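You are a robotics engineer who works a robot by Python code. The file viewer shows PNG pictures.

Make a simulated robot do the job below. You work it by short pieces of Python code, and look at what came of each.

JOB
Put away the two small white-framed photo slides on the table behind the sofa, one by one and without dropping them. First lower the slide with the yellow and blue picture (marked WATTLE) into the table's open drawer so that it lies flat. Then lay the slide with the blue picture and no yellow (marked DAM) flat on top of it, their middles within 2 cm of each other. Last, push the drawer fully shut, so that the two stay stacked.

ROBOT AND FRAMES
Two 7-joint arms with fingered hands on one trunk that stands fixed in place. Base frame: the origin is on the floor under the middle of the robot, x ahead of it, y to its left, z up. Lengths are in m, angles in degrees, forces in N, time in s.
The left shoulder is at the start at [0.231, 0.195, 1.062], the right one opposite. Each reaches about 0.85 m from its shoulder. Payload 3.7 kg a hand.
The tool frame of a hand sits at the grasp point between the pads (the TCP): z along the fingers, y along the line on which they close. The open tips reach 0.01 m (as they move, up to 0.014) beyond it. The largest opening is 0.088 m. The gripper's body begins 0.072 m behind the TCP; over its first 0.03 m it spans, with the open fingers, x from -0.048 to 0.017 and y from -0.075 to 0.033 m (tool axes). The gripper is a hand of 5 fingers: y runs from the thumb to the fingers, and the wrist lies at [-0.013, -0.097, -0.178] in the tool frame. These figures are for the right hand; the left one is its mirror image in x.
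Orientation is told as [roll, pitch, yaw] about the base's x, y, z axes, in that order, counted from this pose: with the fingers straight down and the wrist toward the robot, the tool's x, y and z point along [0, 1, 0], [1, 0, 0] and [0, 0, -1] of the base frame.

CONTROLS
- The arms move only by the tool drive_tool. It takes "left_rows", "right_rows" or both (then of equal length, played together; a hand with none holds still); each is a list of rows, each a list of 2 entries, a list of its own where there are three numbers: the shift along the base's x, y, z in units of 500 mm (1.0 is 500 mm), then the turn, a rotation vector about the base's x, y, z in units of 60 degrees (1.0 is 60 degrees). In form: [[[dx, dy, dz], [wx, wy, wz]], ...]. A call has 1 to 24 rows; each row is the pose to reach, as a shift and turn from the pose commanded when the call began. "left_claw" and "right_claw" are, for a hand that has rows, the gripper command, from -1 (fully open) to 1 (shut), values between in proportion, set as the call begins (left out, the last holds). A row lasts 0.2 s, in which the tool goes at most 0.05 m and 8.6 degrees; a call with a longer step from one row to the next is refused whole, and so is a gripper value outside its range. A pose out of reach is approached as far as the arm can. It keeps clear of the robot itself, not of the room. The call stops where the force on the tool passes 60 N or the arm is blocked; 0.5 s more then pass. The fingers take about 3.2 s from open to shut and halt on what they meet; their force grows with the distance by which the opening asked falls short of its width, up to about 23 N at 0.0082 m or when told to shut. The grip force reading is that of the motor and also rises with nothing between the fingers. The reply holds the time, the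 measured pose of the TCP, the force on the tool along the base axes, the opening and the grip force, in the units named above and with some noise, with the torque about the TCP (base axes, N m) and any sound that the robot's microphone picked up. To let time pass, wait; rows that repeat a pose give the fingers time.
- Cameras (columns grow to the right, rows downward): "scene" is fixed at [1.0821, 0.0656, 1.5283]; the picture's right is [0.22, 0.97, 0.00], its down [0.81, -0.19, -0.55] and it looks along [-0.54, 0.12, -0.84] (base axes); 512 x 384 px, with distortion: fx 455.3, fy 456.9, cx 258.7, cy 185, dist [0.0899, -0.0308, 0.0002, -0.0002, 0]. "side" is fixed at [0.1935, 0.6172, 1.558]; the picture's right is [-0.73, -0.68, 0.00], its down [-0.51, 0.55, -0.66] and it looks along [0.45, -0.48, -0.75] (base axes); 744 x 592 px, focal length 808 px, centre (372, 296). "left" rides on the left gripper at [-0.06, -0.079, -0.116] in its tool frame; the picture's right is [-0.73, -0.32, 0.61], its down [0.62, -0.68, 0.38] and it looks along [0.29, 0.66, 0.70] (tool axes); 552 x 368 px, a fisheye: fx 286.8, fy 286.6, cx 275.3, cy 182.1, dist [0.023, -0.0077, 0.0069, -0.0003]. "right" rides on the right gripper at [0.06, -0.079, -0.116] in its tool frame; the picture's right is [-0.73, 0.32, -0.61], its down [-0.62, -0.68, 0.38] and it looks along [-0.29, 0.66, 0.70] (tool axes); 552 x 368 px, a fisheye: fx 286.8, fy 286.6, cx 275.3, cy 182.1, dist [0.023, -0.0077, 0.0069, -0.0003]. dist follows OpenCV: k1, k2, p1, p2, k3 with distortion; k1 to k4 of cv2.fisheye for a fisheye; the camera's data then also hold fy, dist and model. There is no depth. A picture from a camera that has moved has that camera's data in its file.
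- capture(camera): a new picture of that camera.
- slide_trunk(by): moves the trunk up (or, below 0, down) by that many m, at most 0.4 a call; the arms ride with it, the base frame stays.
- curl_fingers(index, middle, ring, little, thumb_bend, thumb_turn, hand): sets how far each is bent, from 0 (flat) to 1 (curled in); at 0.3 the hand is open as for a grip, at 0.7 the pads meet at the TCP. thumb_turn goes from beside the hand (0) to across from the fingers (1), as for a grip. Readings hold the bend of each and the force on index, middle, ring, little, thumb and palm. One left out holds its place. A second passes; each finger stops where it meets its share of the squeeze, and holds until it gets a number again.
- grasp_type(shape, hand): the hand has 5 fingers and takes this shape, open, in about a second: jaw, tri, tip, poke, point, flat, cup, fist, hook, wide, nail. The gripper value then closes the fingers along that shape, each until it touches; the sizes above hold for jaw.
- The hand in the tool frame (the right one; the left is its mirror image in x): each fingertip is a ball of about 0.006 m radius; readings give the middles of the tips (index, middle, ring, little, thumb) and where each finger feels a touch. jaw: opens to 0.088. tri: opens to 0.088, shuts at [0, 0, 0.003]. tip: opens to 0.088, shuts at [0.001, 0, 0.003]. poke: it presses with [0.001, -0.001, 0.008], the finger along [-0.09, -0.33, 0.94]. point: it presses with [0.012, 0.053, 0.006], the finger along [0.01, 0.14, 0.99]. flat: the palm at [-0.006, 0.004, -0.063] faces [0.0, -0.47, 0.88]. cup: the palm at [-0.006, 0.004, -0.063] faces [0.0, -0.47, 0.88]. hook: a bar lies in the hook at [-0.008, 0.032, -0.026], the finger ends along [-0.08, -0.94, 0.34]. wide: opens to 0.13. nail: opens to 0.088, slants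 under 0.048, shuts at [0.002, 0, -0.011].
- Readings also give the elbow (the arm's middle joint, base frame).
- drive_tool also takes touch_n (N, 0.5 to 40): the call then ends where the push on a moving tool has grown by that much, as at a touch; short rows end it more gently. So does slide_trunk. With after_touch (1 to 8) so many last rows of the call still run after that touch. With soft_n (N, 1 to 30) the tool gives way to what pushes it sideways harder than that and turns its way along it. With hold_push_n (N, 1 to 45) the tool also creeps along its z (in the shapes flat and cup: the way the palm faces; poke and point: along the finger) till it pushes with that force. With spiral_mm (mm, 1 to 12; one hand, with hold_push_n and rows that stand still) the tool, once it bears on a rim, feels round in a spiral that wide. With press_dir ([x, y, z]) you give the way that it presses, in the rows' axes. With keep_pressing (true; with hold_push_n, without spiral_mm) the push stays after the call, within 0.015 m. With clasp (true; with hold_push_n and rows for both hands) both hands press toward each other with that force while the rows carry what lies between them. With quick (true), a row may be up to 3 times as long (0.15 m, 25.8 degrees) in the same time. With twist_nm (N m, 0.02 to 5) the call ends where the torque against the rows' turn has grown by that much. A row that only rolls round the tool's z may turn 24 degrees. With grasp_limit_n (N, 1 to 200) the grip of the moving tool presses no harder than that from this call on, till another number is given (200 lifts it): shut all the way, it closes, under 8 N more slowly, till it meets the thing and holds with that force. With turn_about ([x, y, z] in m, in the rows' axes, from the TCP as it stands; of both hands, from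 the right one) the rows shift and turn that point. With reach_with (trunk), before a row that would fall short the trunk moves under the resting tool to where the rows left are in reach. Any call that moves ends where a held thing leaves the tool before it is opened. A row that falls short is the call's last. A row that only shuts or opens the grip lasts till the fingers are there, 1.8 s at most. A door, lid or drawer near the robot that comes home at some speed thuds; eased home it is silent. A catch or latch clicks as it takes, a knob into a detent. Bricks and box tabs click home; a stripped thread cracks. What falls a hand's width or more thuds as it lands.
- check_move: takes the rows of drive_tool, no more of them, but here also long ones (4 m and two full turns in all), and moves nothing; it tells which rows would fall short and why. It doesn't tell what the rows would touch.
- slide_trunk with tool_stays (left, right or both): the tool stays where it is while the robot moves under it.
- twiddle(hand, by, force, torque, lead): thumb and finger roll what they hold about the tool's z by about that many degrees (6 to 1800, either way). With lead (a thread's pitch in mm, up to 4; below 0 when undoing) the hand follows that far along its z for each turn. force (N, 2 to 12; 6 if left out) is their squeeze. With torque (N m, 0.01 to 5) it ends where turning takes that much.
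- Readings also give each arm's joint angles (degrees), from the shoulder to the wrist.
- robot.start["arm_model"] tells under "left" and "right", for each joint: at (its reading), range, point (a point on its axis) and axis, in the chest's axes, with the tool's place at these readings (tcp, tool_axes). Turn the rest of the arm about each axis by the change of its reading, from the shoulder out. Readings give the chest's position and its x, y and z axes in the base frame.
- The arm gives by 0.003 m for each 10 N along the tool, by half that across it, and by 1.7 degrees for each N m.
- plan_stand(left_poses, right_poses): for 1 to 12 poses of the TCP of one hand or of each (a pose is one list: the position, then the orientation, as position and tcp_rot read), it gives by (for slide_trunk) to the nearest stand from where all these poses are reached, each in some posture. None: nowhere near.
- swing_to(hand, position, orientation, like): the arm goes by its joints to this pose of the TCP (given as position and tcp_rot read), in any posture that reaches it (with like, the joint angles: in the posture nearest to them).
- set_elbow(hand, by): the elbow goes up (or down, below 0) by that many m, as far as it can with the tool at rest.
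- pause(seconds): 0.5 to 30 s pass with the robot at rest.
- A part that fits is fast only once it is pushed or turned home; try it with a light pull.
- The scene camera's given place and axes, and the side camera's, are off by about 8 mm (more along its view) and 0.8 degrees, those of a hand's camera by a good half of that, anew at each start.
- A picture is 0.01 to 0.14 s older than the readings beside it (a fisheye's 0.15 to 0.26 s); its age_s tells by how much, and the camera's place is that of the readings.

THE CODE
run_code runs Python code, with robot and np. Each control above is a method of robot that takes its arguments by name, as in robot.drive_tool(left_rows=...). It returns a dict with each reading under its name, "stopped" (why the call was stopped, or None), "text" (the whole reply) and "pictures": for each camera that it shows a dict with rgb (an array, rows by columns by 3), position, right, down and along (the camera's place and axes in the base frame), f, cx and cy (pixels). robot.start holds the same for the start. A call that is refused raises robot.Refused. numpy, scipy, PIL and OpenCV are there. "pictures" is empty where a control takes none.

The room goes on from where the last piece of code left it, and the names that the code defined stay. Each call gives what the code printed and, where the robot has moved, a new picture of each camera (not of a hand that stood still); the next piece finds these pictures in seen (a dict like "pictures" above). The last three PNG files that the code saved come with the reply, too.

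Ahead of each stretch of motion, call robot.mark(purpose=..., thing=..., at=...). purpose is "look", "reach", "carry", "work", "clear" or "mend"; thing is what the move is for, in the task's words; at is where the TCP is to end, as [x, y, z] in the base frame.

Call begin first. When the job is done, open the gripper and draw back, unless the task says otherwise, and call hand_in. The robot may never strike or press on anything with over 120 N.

Request:
begin()

```text
The code runs in /workdir/runs/start0.
time: 0.0
left_position: [0.4795, 0.369, 0.9777]
left_tcp_rot: [0.0, -0.1, 0.0]
left_wrist_force: [-0.4, 0.5, 0.5]
left_ft_torque: [0.0, 0.04, -0.01]
left_gripper_width: 0.0876
left_grip_force: 0.1
left_shape: jaw
left_bend: [0.3, 0.3, 0.3, 0.3, 0.3, 0.97]
left_finger forces: [0.1, 0.0, 0.1, 0.0, 0.0, 0.0]
left_fingertips: [[-0.0056, 0.0495, 0.0024], [0.0089, 0.0496, 0.0035], [0.0222, 0.0497, 0.0], [0.0356, 0.0485, -0.0159], [-0.0006, -0.0502, 0.001]]
left_joint angles: [24.9, 61.3, 57.7, 143.4, 82.0, -106.4, 28.8]
left_elbow: [0.217, 0.5004, 0.9248]
right_position: [0.5944, -0.066, 0.9912]
right_tcp_rot: [0.0, 0.1, 0.0]
right_wrist_force: [0.0, -0.5, -0.5]
right_ft_torque: [0.03, -0.02, -0.02]
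right_gripper_width: 0.0876
right_grip_force: 0.0
right_shape: jaw
right_bend: [0.3, 0.3, 0.3, 0.3, 0.3, 0.97]
right_finger forces: [0.0, 0.0, 0.1, 0.0, 0.0, 0.1]
right_fingertips: [[0.0055, 0.0487, 0.002], [-0.0095, 0.0502, 0.0027], [-0.0233, 0.0501, 0.0005], [-0.0361, 0.0484, -0.0155], [-0.0004, -0.0487, 0.0008]]
right_joint angles: [126.5, 36.2, -65.3, 133.5, -113.4, 109.8, -93.7]
right_elbow: [0.5133, -0.3692, 1.0662]
trunk travel left (down, up): [-0.091, 0.325]
chest position: [0.2157, 0.0006, 1.0753]
chest axes: [[0.7858, 0.0003, -0.6184], [-0.0004, 1.0, 0.0], [0.6184, 0.0002, 0.7858]]
at 0 s; pictures: scene, right, left, side
```

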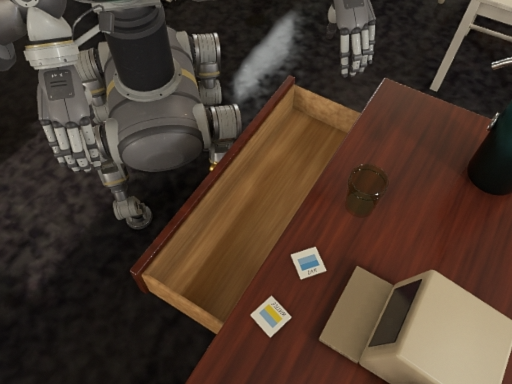

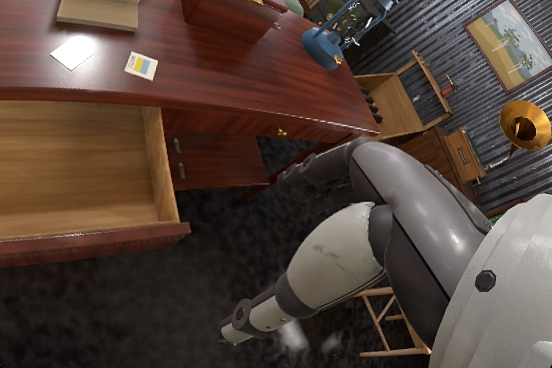

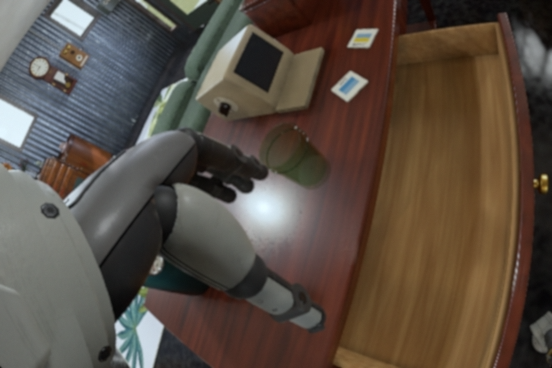

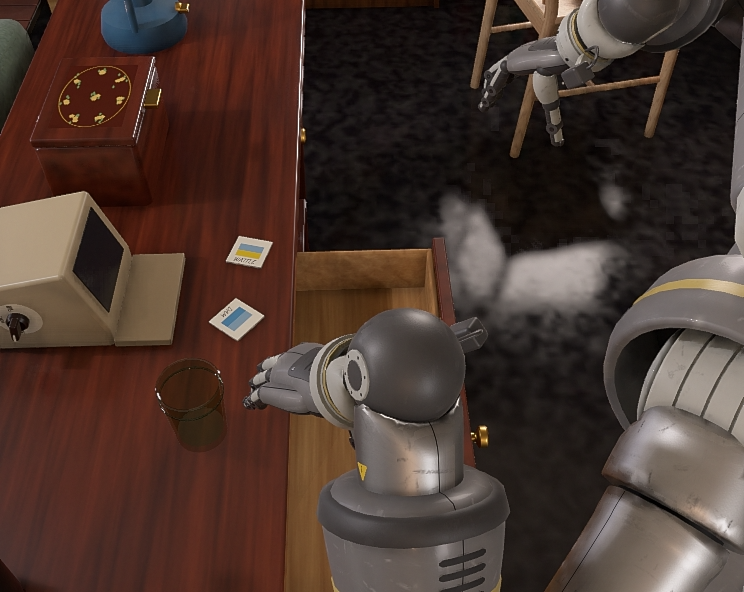

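```python
import cv2, numpy as np, json
from PIL import Image
S=robot.start
print(S.keys())
for k,p in S['pictures'].items():
    print(k,{a:(b if a!='rgb' else b.shape) for a,b in p.items()})
print(S['arm_model'])
def save(p,name,box=None,scale=2):
    im=Image.fromarray(np.asarray(p['rgb']).astype(np.uint8))
    if box: im=im.crop(box)
    im=im.resize((int(im.width*scale),int(im.height*scale)),Image.BICUBIC)
    im.save(name)
P0=S['pictures']
save(P0['scene'],'scene.png',None,2.5)
save(P0['side'],'side.png',(150,200,550,500),3.5)
save(P0['right'],'right.png',None,2.5)
```

```text
dict_keys(['stopped', 'text', 'time', 'left_position', 'left_tcp_rot', 'left_wrist_force', 'left_ft_torque', 'left_gripper_width', 'left_grip_force', 'left_shape', 'left_bend', 'left_finger forces', 'left_fingertips', 'left_joint angles', 'left_elbow', 'right_position', 'right_tcp_rot', 'right_wrist_force', 'right_ft_torque', 'right_gripper_width', 'right_grip_force', 'right_shape', 'right_bend', 'right_finger forces', 'right_fingertips', 'right_joint angles', 'right_elbow', 'trunk travel left (down, up)', 'chest position', 'chest axes', 'pictures', 'arm_model'])
scene {'position': array([1.0821, 0.0656, 1.5283]), 'right': array([0.2244, 0.9745, 0.    ]), 'down': array([ 0.814 , -0.1875, -0.5498]), 'along': array([-0.5358,  0.1234, -0.8353]), 'f': 455.3, 'cx': 258.7, 'cy': 185.0, 'fy': 456.9, 'dist': array([ 0.0899, -0.0308,  0.0002, -0.0002,  0.    ]), 'model': 'radial', 'age_s': 0.094, 'rgb': (384, 512, 3)}
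right {'position': array([ 0.5163, -0.0056,  1.1063]), 'right': array([ 0.3234, -0.7265,  0.6064]), 'down': array([-0.6815, -0.6234, -0.3835]), 'along': array([ 0.6566, -0.2892, -0.6966]), 'f': 286.8, 'cx': 275.3, 'cy': 182.1, 'fy': 286.6, 'dist': array([ 0.023 , -0.0077,  0.0069, -0.0003]), 'model': 'fisheye', 'age_s': 0.184, 'rgb': (368, 552, 3)}
left {'position': array([0.4035, 0.3097, 1.0942]), 'right': array([-0.321 , -0.7263, -0.6078]), 'down': array([-0.6808,  0.6231, -0.3852]), 'along': array([ 0.6584,  0.29  , -0.6945]), 'f': 286.8, 'cx': 275.3, 'cy': 182.1, 'fy': 286.6, 'dist': array([ 0.023 , -0.0077,  0.0069, -0.0003]), 'model': 'fisheye', 'age_s': 0.213, 'rgb': (368, 552, 3)}
side {'position': array([0.1935, 0.6172, 1.558 ]), 'right': array([-0.7307, -0.6827,  0.    ]), 'down': array([-0.5141,  0.5502, -0.658 ]), 'along': array([ 0.4493, -0.4808, -0.753 ]), 'f': 807.9, 'cx': 372.0, 'cy': 296.0, 'age_s': 0.068, 'rgb': (592, 744, 3)}
{'left': {'at': [24.85, 61.32, 57.67, 143.36, 82.0, -106.41, 28.81], 'range': [[-66.0, 170.0], [-23.0, 147.0], [-147.0, 147.0], [2.0, 144.0], [-164.0, 164.0], [-115.0, 115.0], [-172.0, 172.0]], 'point': [[0.02, 0.125, 0.0], [0.02, 0.195, 0.0], [0.0401, 0.2826, -0.0435], [0.0923, 0.4991, -0.118], [0.0944, 0.4792, -0.0172], [0.0823, 0.3827, 0.1677], [0.1354, 0.3827, 0.1536]], 'axis': [[0.0, -1.0, 0.0], [0.9074, 0.0, 0.4203], [-0.2017, -0.8774, 0.4354], [0.9639, -0.2567, -0.0707], [0.0581, 0.462, -0.885], [-0.1231, -0.8764, -0.4656], [-0.9667, 0.0, 0.2557]], 'slides': [False, False, False, False, False, False, False], 'tcp': [0.2683, 0.3701, 0.0878], 'tool_axes': [[-0.0001, 1.0, -0.0004], [0.786, 0.0003, 0.6182], [0.6182, -0.0002, -0.786]]}, 'right': {'at': [126.47, 36.2, -65.34, 133.46, -113.4, 109.85, -93.7], 'range': [[-66.0, 170.0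], [-23.0, 147.0], [-147.0, 147.0], [2.0, 144.0], [-164.0, 164.0], [-115.0, 115.0], [-172.0, 172.0]], 'point': [[0.02, -0.125, 0.0], [0.02, -0.195, 0.0], [0.0848, -0.254, 0.0479], [0.2415, -0.3696, 0.1793], [0.2286, -0.275, 0.2175], [0.1632, -0.079, 0.2478], [0.2164, -0.0789, 0.2338]], 'axis': [[0.0, -1.0, 0.0], [0.5944, 0.0, -0.8041], [0.6489, -0.5906, 0.4797], [-0.7384, -0.3367, 0.5843], [-0.3131, 0.9386, 0.1452], [-0.2548, 0.0642, -0.9648], [0.9669, 0.0003, -0.2553]], 'slides': [False, False, False, False, False, False, False], 'tcp': [0.3493, -0.0663, 0.168], 'tool_axes': [[-0.0004, 1.0, -0.0001], [0.7858, 0.0004, 0.6185], [0.6185, 0.0001, -0.7858]]}}
at 0 s; pictures: scene.png, side.png, right.png
```

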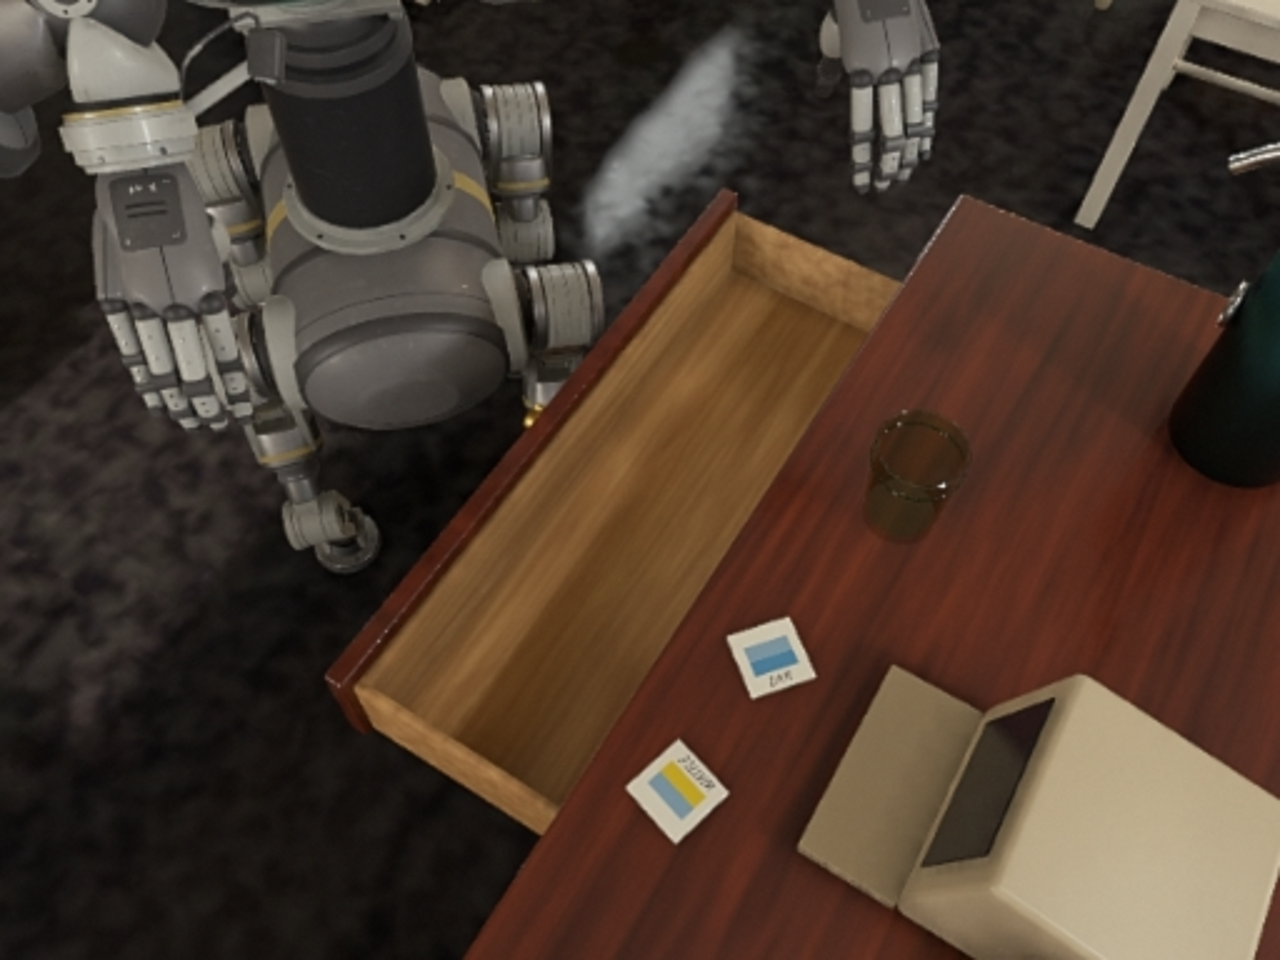

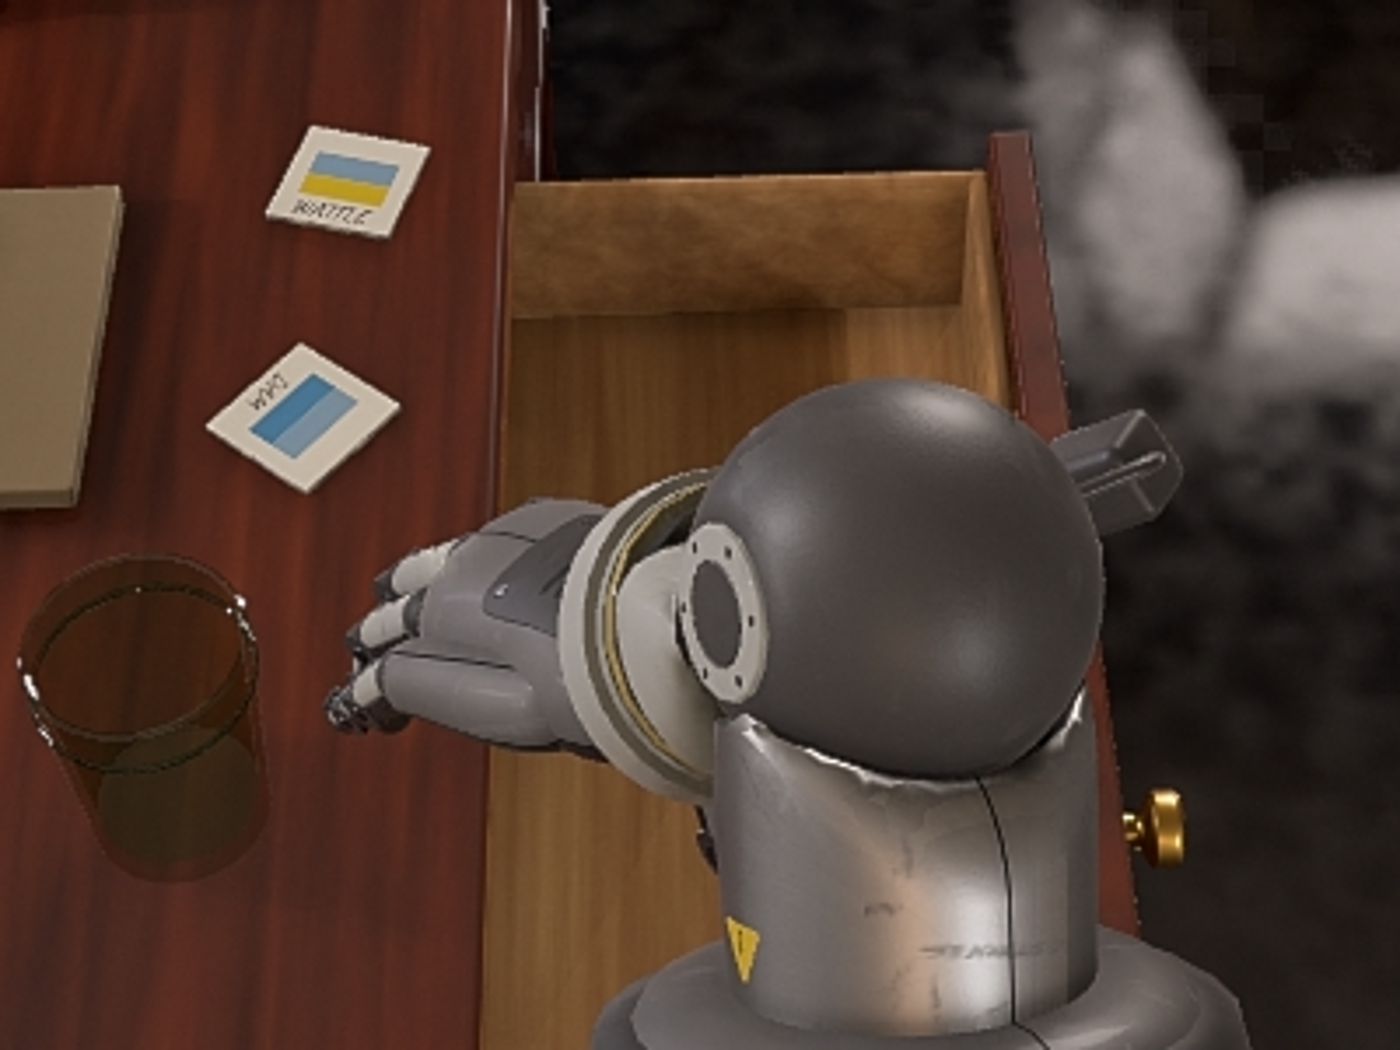

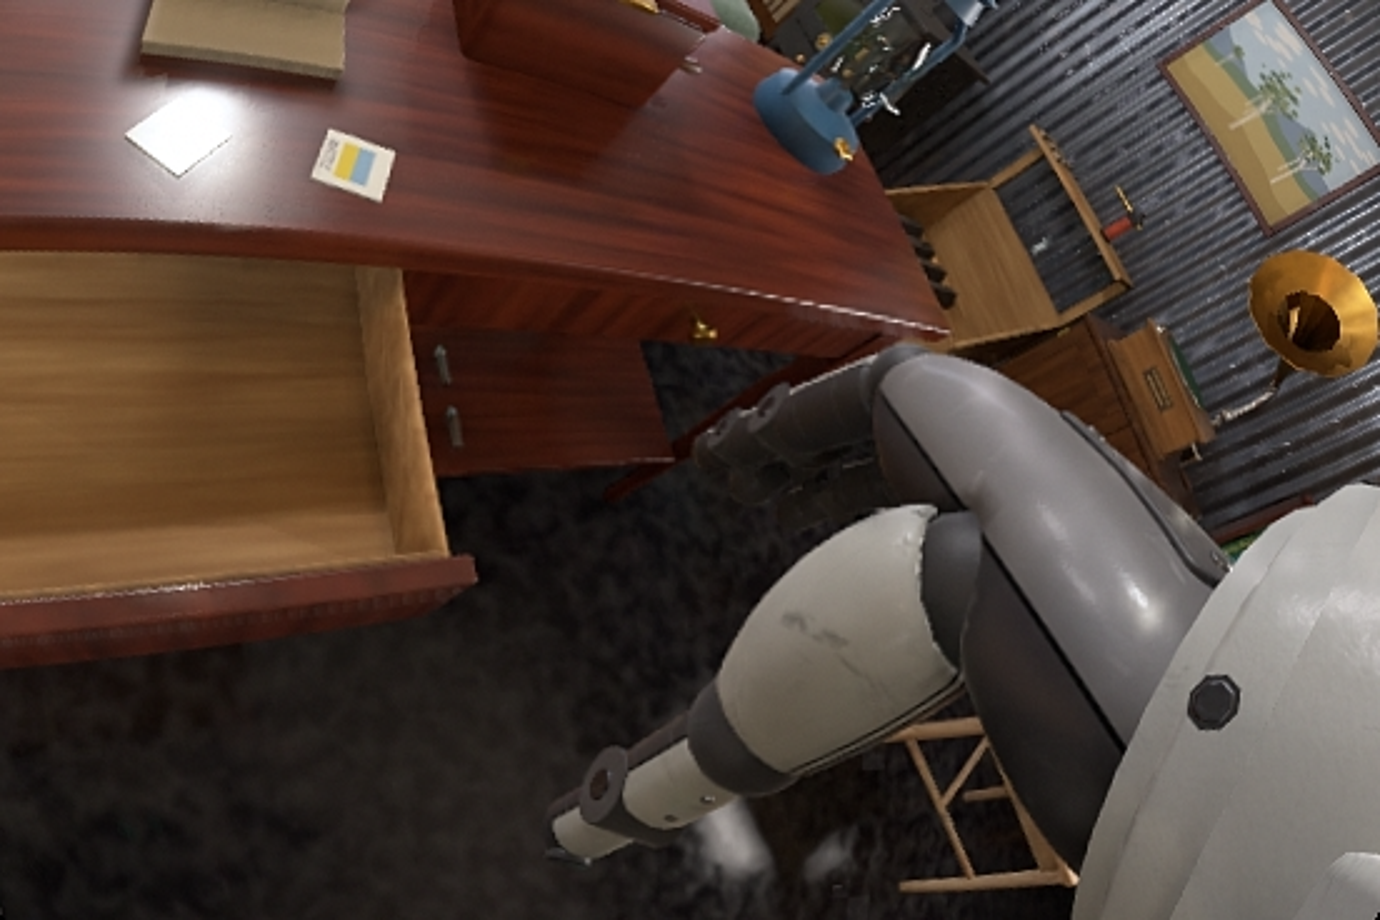

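```python
def avgcap(cam,n=6):
    ps=[robot.capture(camera=cam)['pictures'][cam] for i in range(n)]
    p=dict(ps[-1]); p['rgb']=np.mean([np.asarray(q['rgb']).astype(float) for q in ps],0)
    for k in ['position','right','down','along']:
        p[k]=np.mean([q[k] for q in ps],0)
    return p
A={c:avgcap(c) for c in ['scene','side','left','right']}
def ray(p,uv):
    u,v=uv
    fx=p['f']; fy=p.get('fy',fx)
    K=np.array([[fx,0,p['cx']],[0,fy,p['cy']],[0,0,1.]])
    pt=np.array([[[u,v]]],float)
    m=p.get('model')
    if m=='fisheye': xy=cv2.fisheye.undistortPoints(pt,K,np.array(p['dist'],float))[0,0]
    elif m=='radial': xy=cv2.undistortPoints(pt,K,np.array(p['dist'],float))[0,0]
    else: xy=np.array([(u-p['cx'])/fx,(v-p['cy'])/fy])
    d=xy[0]*np.array(p['right'])+xy[1]*np.array(p['down'])+np.array(p['along'])
    return np.array(p['position'],float),d/np.linalg.norm(d)
def proj(p,X):
    X=np.atleast_2d(np.array(X,float))-p['position']
    c=np.stack([X@p['right'],X@p['down'],X@p['along']],1)
    fx=p['f']; fy=p.get('fy',fx); m=p.get('model')
    if m=='fisheye':
        r=np.hypot(c[:,0],c[:,1]); th=np.arctan2(r,c[:,2]); k=p['dist']
        td=th*(1+k[0]*th**2+k[1]*th**4+k[2]*th**6+k[3]*th**8)
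        x=td*c[:,0]/r; y=td*c[:,1]/r
    else:
        x=c[:,0]/c[:,2]; y=c[:,1]/c[:,2]
        if m=='radial':
            k1,k2,p1,p2,k3=p['dist']; r2=x*x+y*y; s=1+k1*r2+k2*r2**2+k3*r2**3
            x,y=x*s+2*p1*x*y+p2*(r2+2*x*x), y*s+p1*(r2+2*y*y)+2*p2*x*y
    return np.stack([fx*x+p['cx'],fy*y+p['cy']],1)
def onz(p,uv,z):
    o,d=ray(p,uv); return o+d*(z-o[2])/d[2]
def tri(obs):
    M=np.zeros((3,3));b=np.zeros(3)
    for p,uv in obs:
        o,d=ray(p,uv); Q=np.eye(3)-np.outer(d,d); M+=Q;b+=Q@o
    X=np.linalg.solve(M,b)
    return X,[np.round(proj(p,X)[0]-uv,1) for p,uv in obs]
from PIL import ImageDraw
def crop(p,box,scale,grid=10,pts=None,gain=1.0):
    a=np.clip(np.asarray(p['rgb'],float)*gain,0,255).astype(np.uint8)
    im=Image.fromarray(a).crop(box)
    im=im.resize((int(im.width*scale),int(im.height*scale)),Image.BICUBIC)
    d=ImageDraw.Draw(im)
    if grid:
        for u in range((box[0]//grid+1)*grid,box[2],grid):
            x=(u-box[0]+.5)*scale; d.line([x,0,x,8],fill=(0,255,0)); d.text((x-8,9),str(u),fill=(0,255,0))
        for v in range((box[1]//grid+1)*grid,box[3],grid):
            y=(v-box[1]+.5)*scale; d.line([0,y,8,y],fill=(0,255,0)); d.text((9,y-5),str(v),fill=(0,255,0))
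    if pts is not None:
        for u,v in pts:
            x=(u-box[0]+.5)*scale;y=(v-box[1]+.5)*scale
            d.line([x-5,y,x+5,y],fill=(0,255,255)); d.line([x,y-5,x,y+5],fill=(0,255,255))
    return im
crop(A['scene'],(240,235,340,345),10).save('a.png')
crop(A['side'],(195,225,295,350),9).save('b.png')
crop(A['left'],(300,0,552,220),5,20).save('c.png')
```

```text
at 0 s; pictures: a.png, b.png, c.png
```

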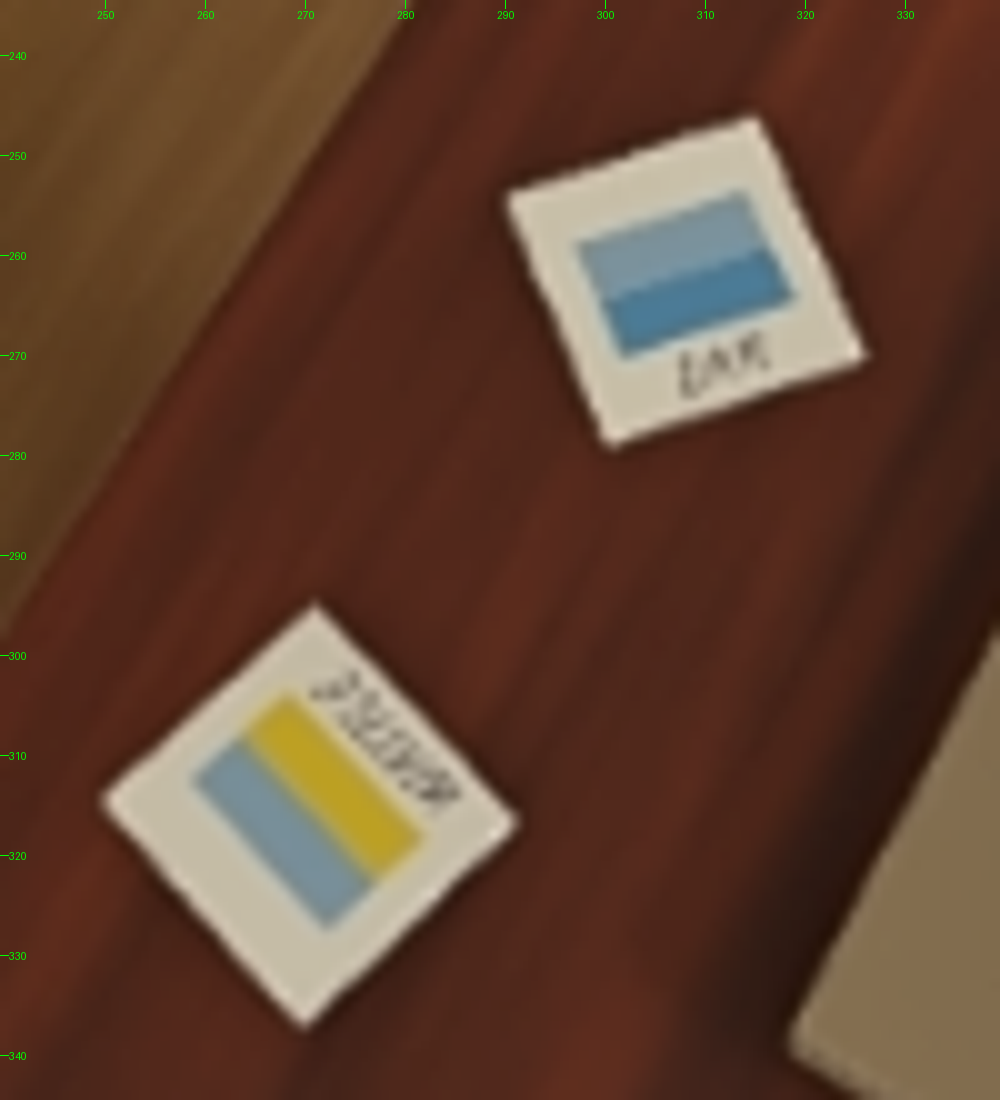

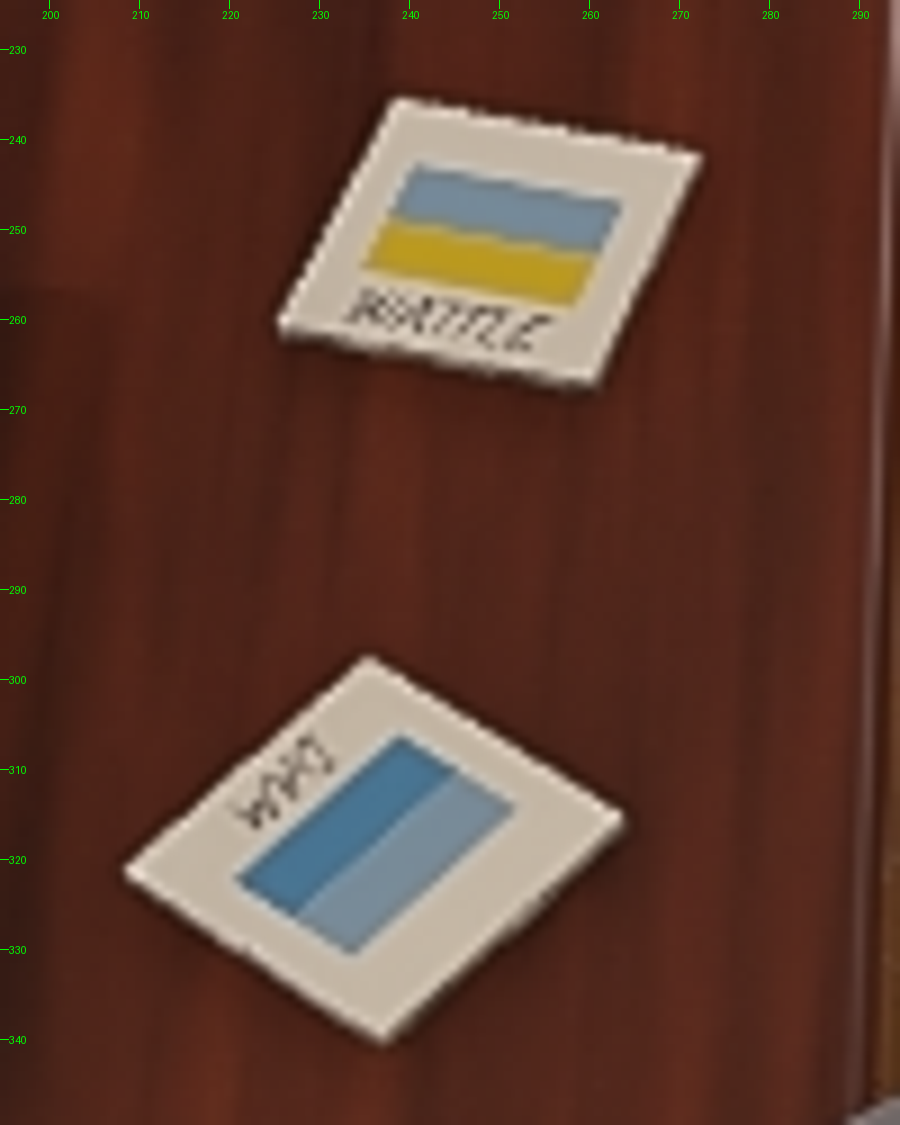

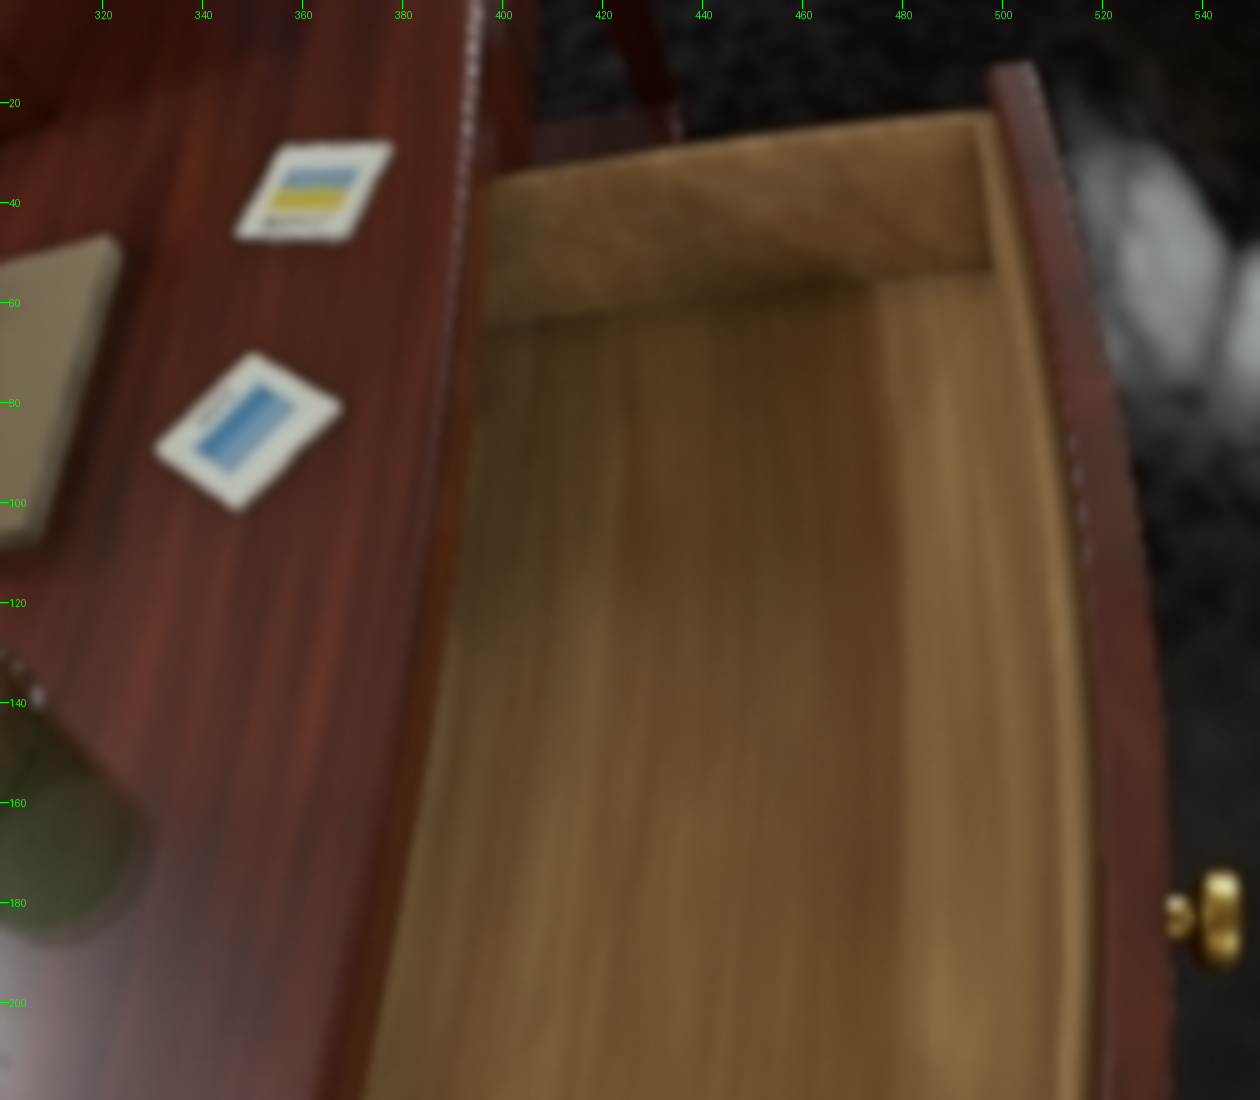

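```python
crop(A['right'],(0,0,220,280),5,20).save('a.png')
crop(A['scene'],(120,60,400,350),4.5,20,gain=1.5).save('b.png')
crop(A['side'],(270,210,510,470),5,20,gain=1.3).save('c.png')
```

```text
at 0 s; pictures: a.png, b.png, c.png
```

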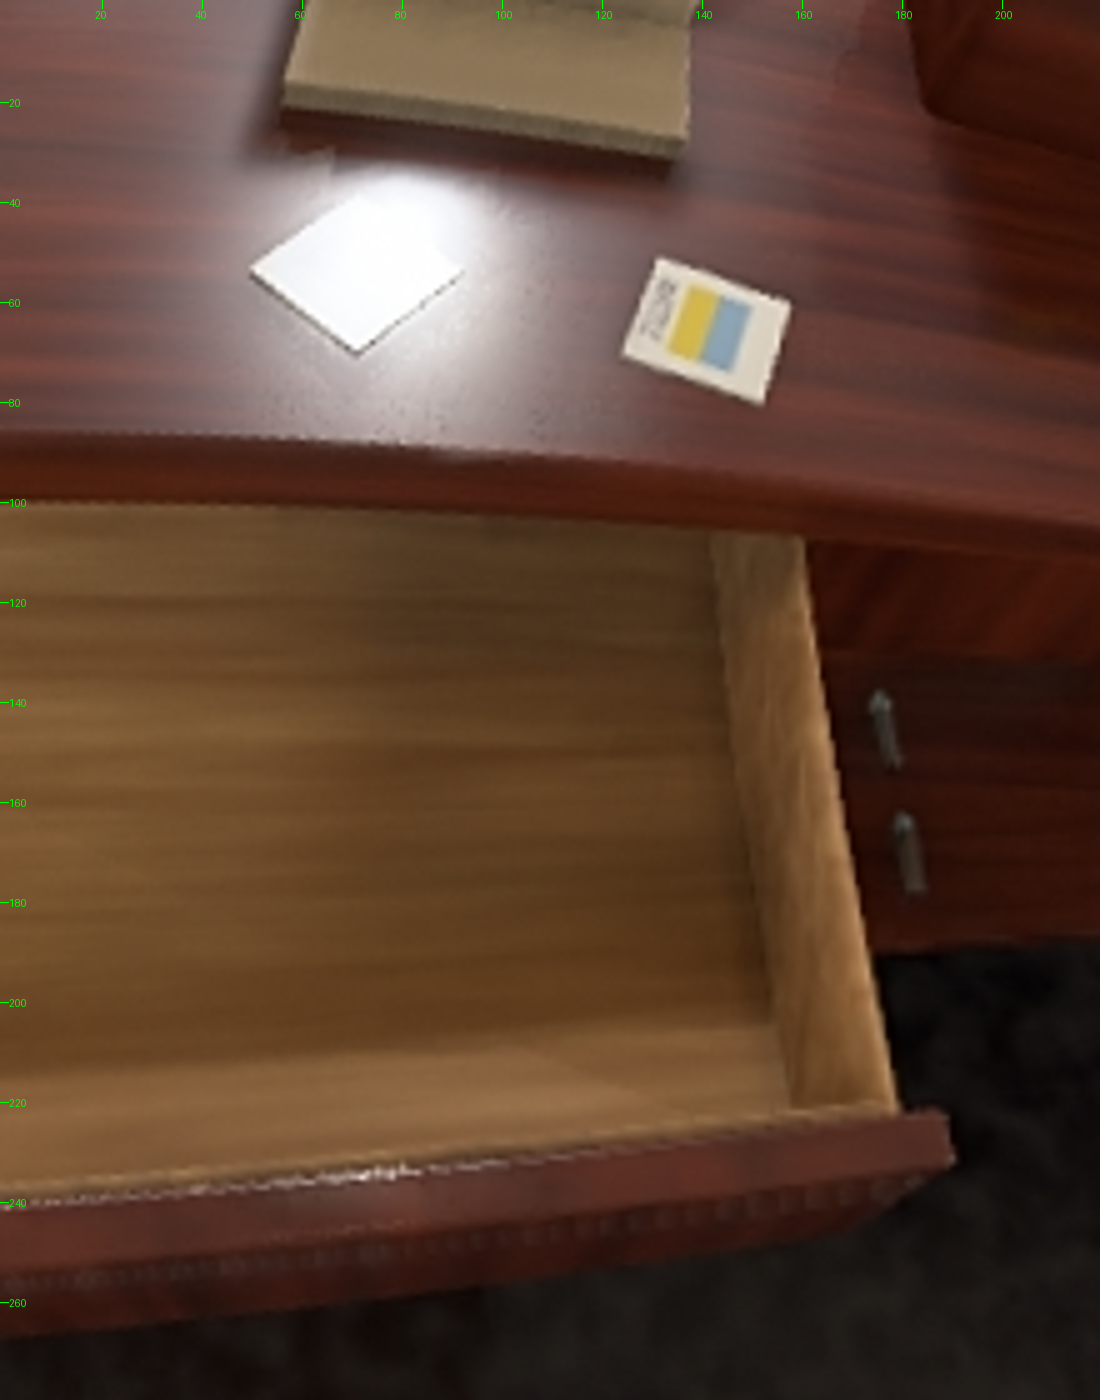

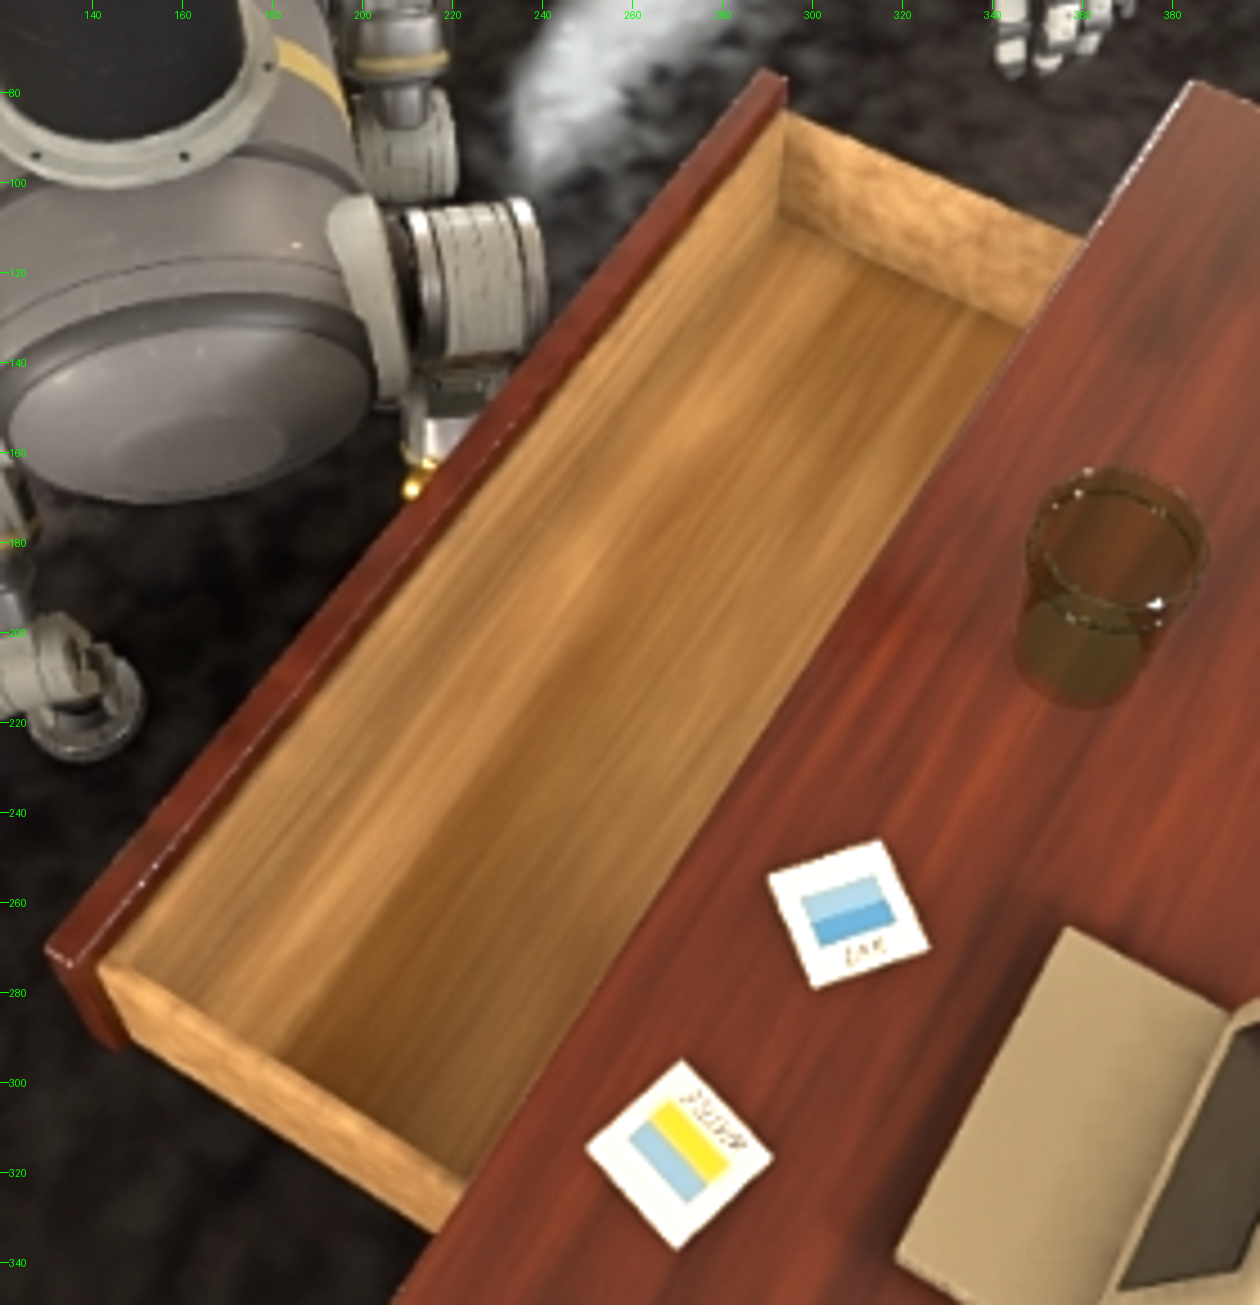

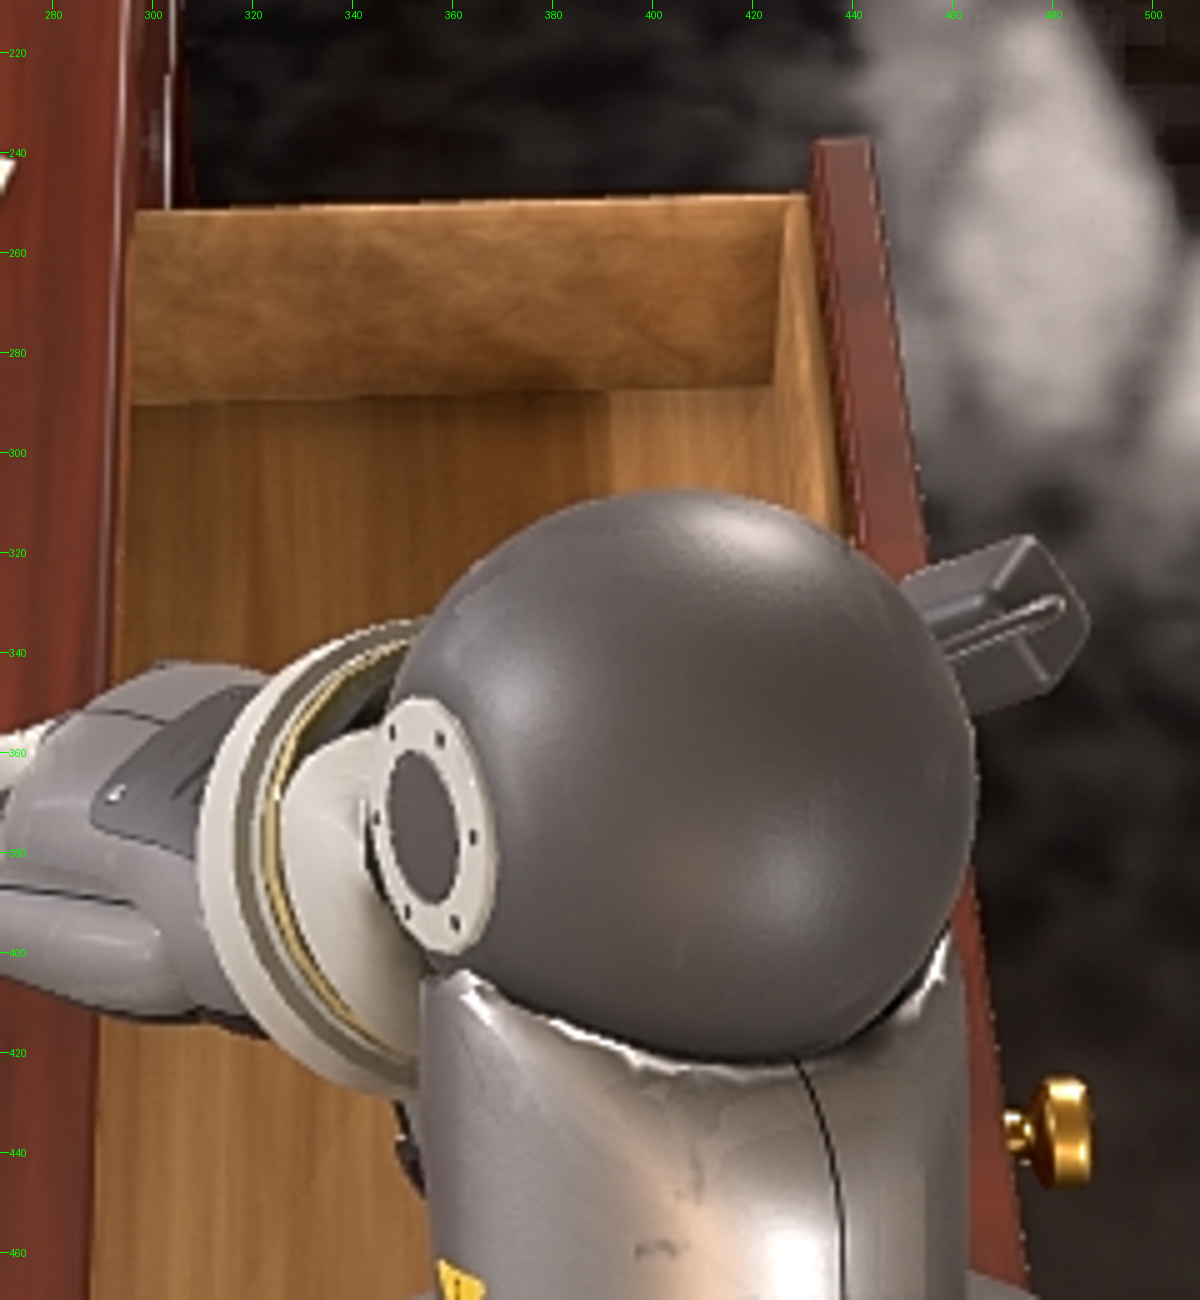

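```python
from scipy.spatial.transform import Rotation as Rot
from scipy.optimize import least_squares
np.set_printoptions(precision=4,suppress=True,linewidth=160)
OBS={
'W_TL':dict(side=(238.3,235.1),scene=(269.8,337.4),left=(355.6,28.2),right=(157.8,60)),
'W_TR':dict(side=(272.6,241.5),scene=(249.4,314.3),left=(378.6,27.8),right=(152.2,80.2)),
'W_BR':dict(side=(260.8,267.0),scene=(271,294.6),left=(369.3,47.5),right=(123.7,70.3)),
'W_BL':dict(side=(225.1,260.6),scene=(291.4,316.6),left=(346,47.1),right=(131,50.8)),
'D_TL':dict(side=(264,315.3),scene=(290,253.9),left=(368.3,80.8),right=(70.8,70.1)),
'D_TR':dict(side=(237.1,340.3),scene=(315.3,246),left=(346.8,102),right=(49.5,53.5)),
'D_BR':dict(side=(208,321.1),scene=(326.3,270.2),left=(330,89)),
'D_BL':dict(side=(235.3,297.3),scene=(300.3,279.3),left=(350,69.7),right=(92.5,53.5)),
'F_out':dict(scene=(129.5,270),side=(443.5,237.2),left=(506,11.8),right=(190.5,231)),
'F_in':dict(scene=(135.5,274.2),side=(432.5,237.6),left=(497,13),right=(188.5,221.5)),
'floor':dict(side=(424,286.3),left=(498,53.7)),
'knob':dict(side=(483,436),left=(544,183)),
}
for k,o in OBS.items():
    X,r=tri([(A[c],uv) for c,uv in o.items()]); print(k,X,r)
def adj(p,d):
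    q=dict(p); R=Rot.from_rotvec(d[3:6]).as_matrix()
    B=np.stack([p['right'],p['down'],p['along']],1)
    q['position']=p['position']+B@d[:3]
    B2=B@R
    q['right'],q['down'],q['along']=B2[:,0],B2[:,1],B2[:,2]
    return q
cams=['scene','side','left','right']
sig={'scene':[.005,.005,.008]+[np.radians(.5)]*3,'side':[.005,.005,.008]+[np.radians(.5)]*3,'left':[.003,.003,.004]+[np.radians(.3)]*3,'right':[.003,.003,.004]+[np.radians(.3)]*3}
names=list(OBS)
X0=np.array([tri([(A[c],uv) for c,uv in OBS[k].items()])[0] for k in names])
def res(x):
    D={c:x[6*i:6*i+6] for i,c in enumerate(cams)}; X=x[24:].reshape(-1,3)
    C={c:adj(A[c],D[c]) for c in cams}
    r=[D[c]/sig[c] for c in cams]
    for i,k in enumerate(names):
        for c,uv in OBS[k].items():
            r.append((proj(C[c],X[i])[0]-uv)/(0.35 if i<8 else 0.8))
    r.append((X[:8,2]-X[:8,2].mean())/0.0003)
    return np.concatenate(r)
s=least_squares(res,np.r_[np.zeros(24),X0.ravel()],x_scale=0.01)
D={c:s.x[6*i:6*i+6] for i,c in enumerate(cams)}; X=dict(zip(names,s.x[24:].reshape(-1,3)))
C={c:adj(A[c],D[c]) for c in cams}
print(s.cost,D)
for k in X: print(k,X[k])
cov=np.linalg.inv(s.jac.T@s.jac); print(np.sqrt(np.diag(cov))[24:27])
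for s_ in 'WD':
    q=np.array([X[s_+'_'+c] for c in ['TL','TR','BR','BL']]); e=np.roll(q,-1,0)-q
    print(s_,q.mean(0),np.linalg.norm(e,axis=1),np.degrees(np.arctan2(e[:,1],e[:,0])))
```

```text
W_TL [0.8873 0.1439 0.7591] [array([ 3.5, -3.8]), array([ 8.7, -0.1]), array([4.6, 1.4]), array([ 2.5, -0.7])]
W_TR [0.8429 0.1186 0.7579] [array([ 3.8, -3.7]), array([8.1, 0.1]), array([3.9, 1.3]), array([ 2.6, -0.4])]
W_BR [0.818  0.1633 0.7573] [array([ 3.8, -3.2]), array([8.3, 0.2]), array([4.2, 0.3]), array([2., 0.])]
W_BL [0.8625 0.1886 0.7577] [array([ 4. , -3.3]), array([ 9., -0.]), array([4.8, 0.7]), array([ 2.1, -0.6])]
D_TL [0.751  0.2166 0.7575] [array([ 4.6, -4.1]), array([ 8.3, -0.2]), array([4.8, 1. ]), array([ 2.3, -0. ])]
D_TR [0.7459 0.267  0.7571] [array([ 4.5, -4.4]), array([ 8.4, -0.2]), array([5.5, 0.8]), array([ 1.4, -0. ])]
D_BR [0.7974 0.2714 0.7583] [array([ 4.6, -5.3]), array([8.6, 0.4]), array([5.2, 0.7])]
D_BL [0.8019 0.2217 0.7579] [array([ 4.4, -4.3]), array([ 8.6, -0.4]), array([4.8, 1.3]), array([ 2.3, -0.1])]
F_out [ 0.6986 -0.0823  0.719 ] [array([6.6, 0.8]), array([ 1.8, -3.7]), array([3.6, 1.9]), array([ 3.9, -0.4])]
F_in [ 0.7102 -0.0713  0.7183] [array([7.2, 1.1]), array([ 2. , -3.7]), array([4.5, 1.6]), array([ 3.6, -1. ])]
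floor [0.6519 0.021  0.7218] [array([-0.1,  0. ]), array([ 0.1, -0. ])]
knob [0.4786 0.0937 0.6088] [array([-1. ,  0.2]), array([ 0.7, -0.1])]
24.29222599013664 {'scene': array([ 0.0065, -0.002 , -0.0065,  0.0001,  0.0139,  0.001 ]), 'side': array([ 0.0012, -0.0019,  0.0055,  0.0009,  0.0008,  0.0019]), 'left': array([ 0.0024,  0.0012,  0.0003, -0.0046,  0.0069,  0.0037]), 'right': array([ 0.0011, -0.0007, -0.0004,  0.0022,  0.0014,  0.0008])}
W_TL [0.8878 0.1466 0.7573]
W_TR [0.8427 0.1217 0.7571]
W_BR [0.818  0.1664 0.757 ]
W_BL [0.8629 0.1914 0.757 ]
D_TL [0.7512 0.2202 0.7571]
D_TR [0.7464 0.2706 0.757 ]
D_BR [0.7971 0.2755 0.7573]
D_BL [0.8024 0.2251 0.7571]
F_out [ 0.6962 -0.0775  0.7203]
F_in [ 0.7079 -0.0669  0.7193]
floor [ 0.7008 -0.0453  0.6347]
knob [0.4656 0.1153 0.6566]
[0.0041 0.0025 0.0042]
W [0.8529 0.1565 0.7571] [0.0515 0.0511 0.0514 0.0513] [-151.1246  119.014    29.1321  -60.9518]
D [0.7743 0.2479 0.7571] [0.0507 0.051  0.0507 0.0514] [  95.5303    5.5342  -84.0352 -174.4996]
at 0 s; pictures: none, as the robot has not moved
```

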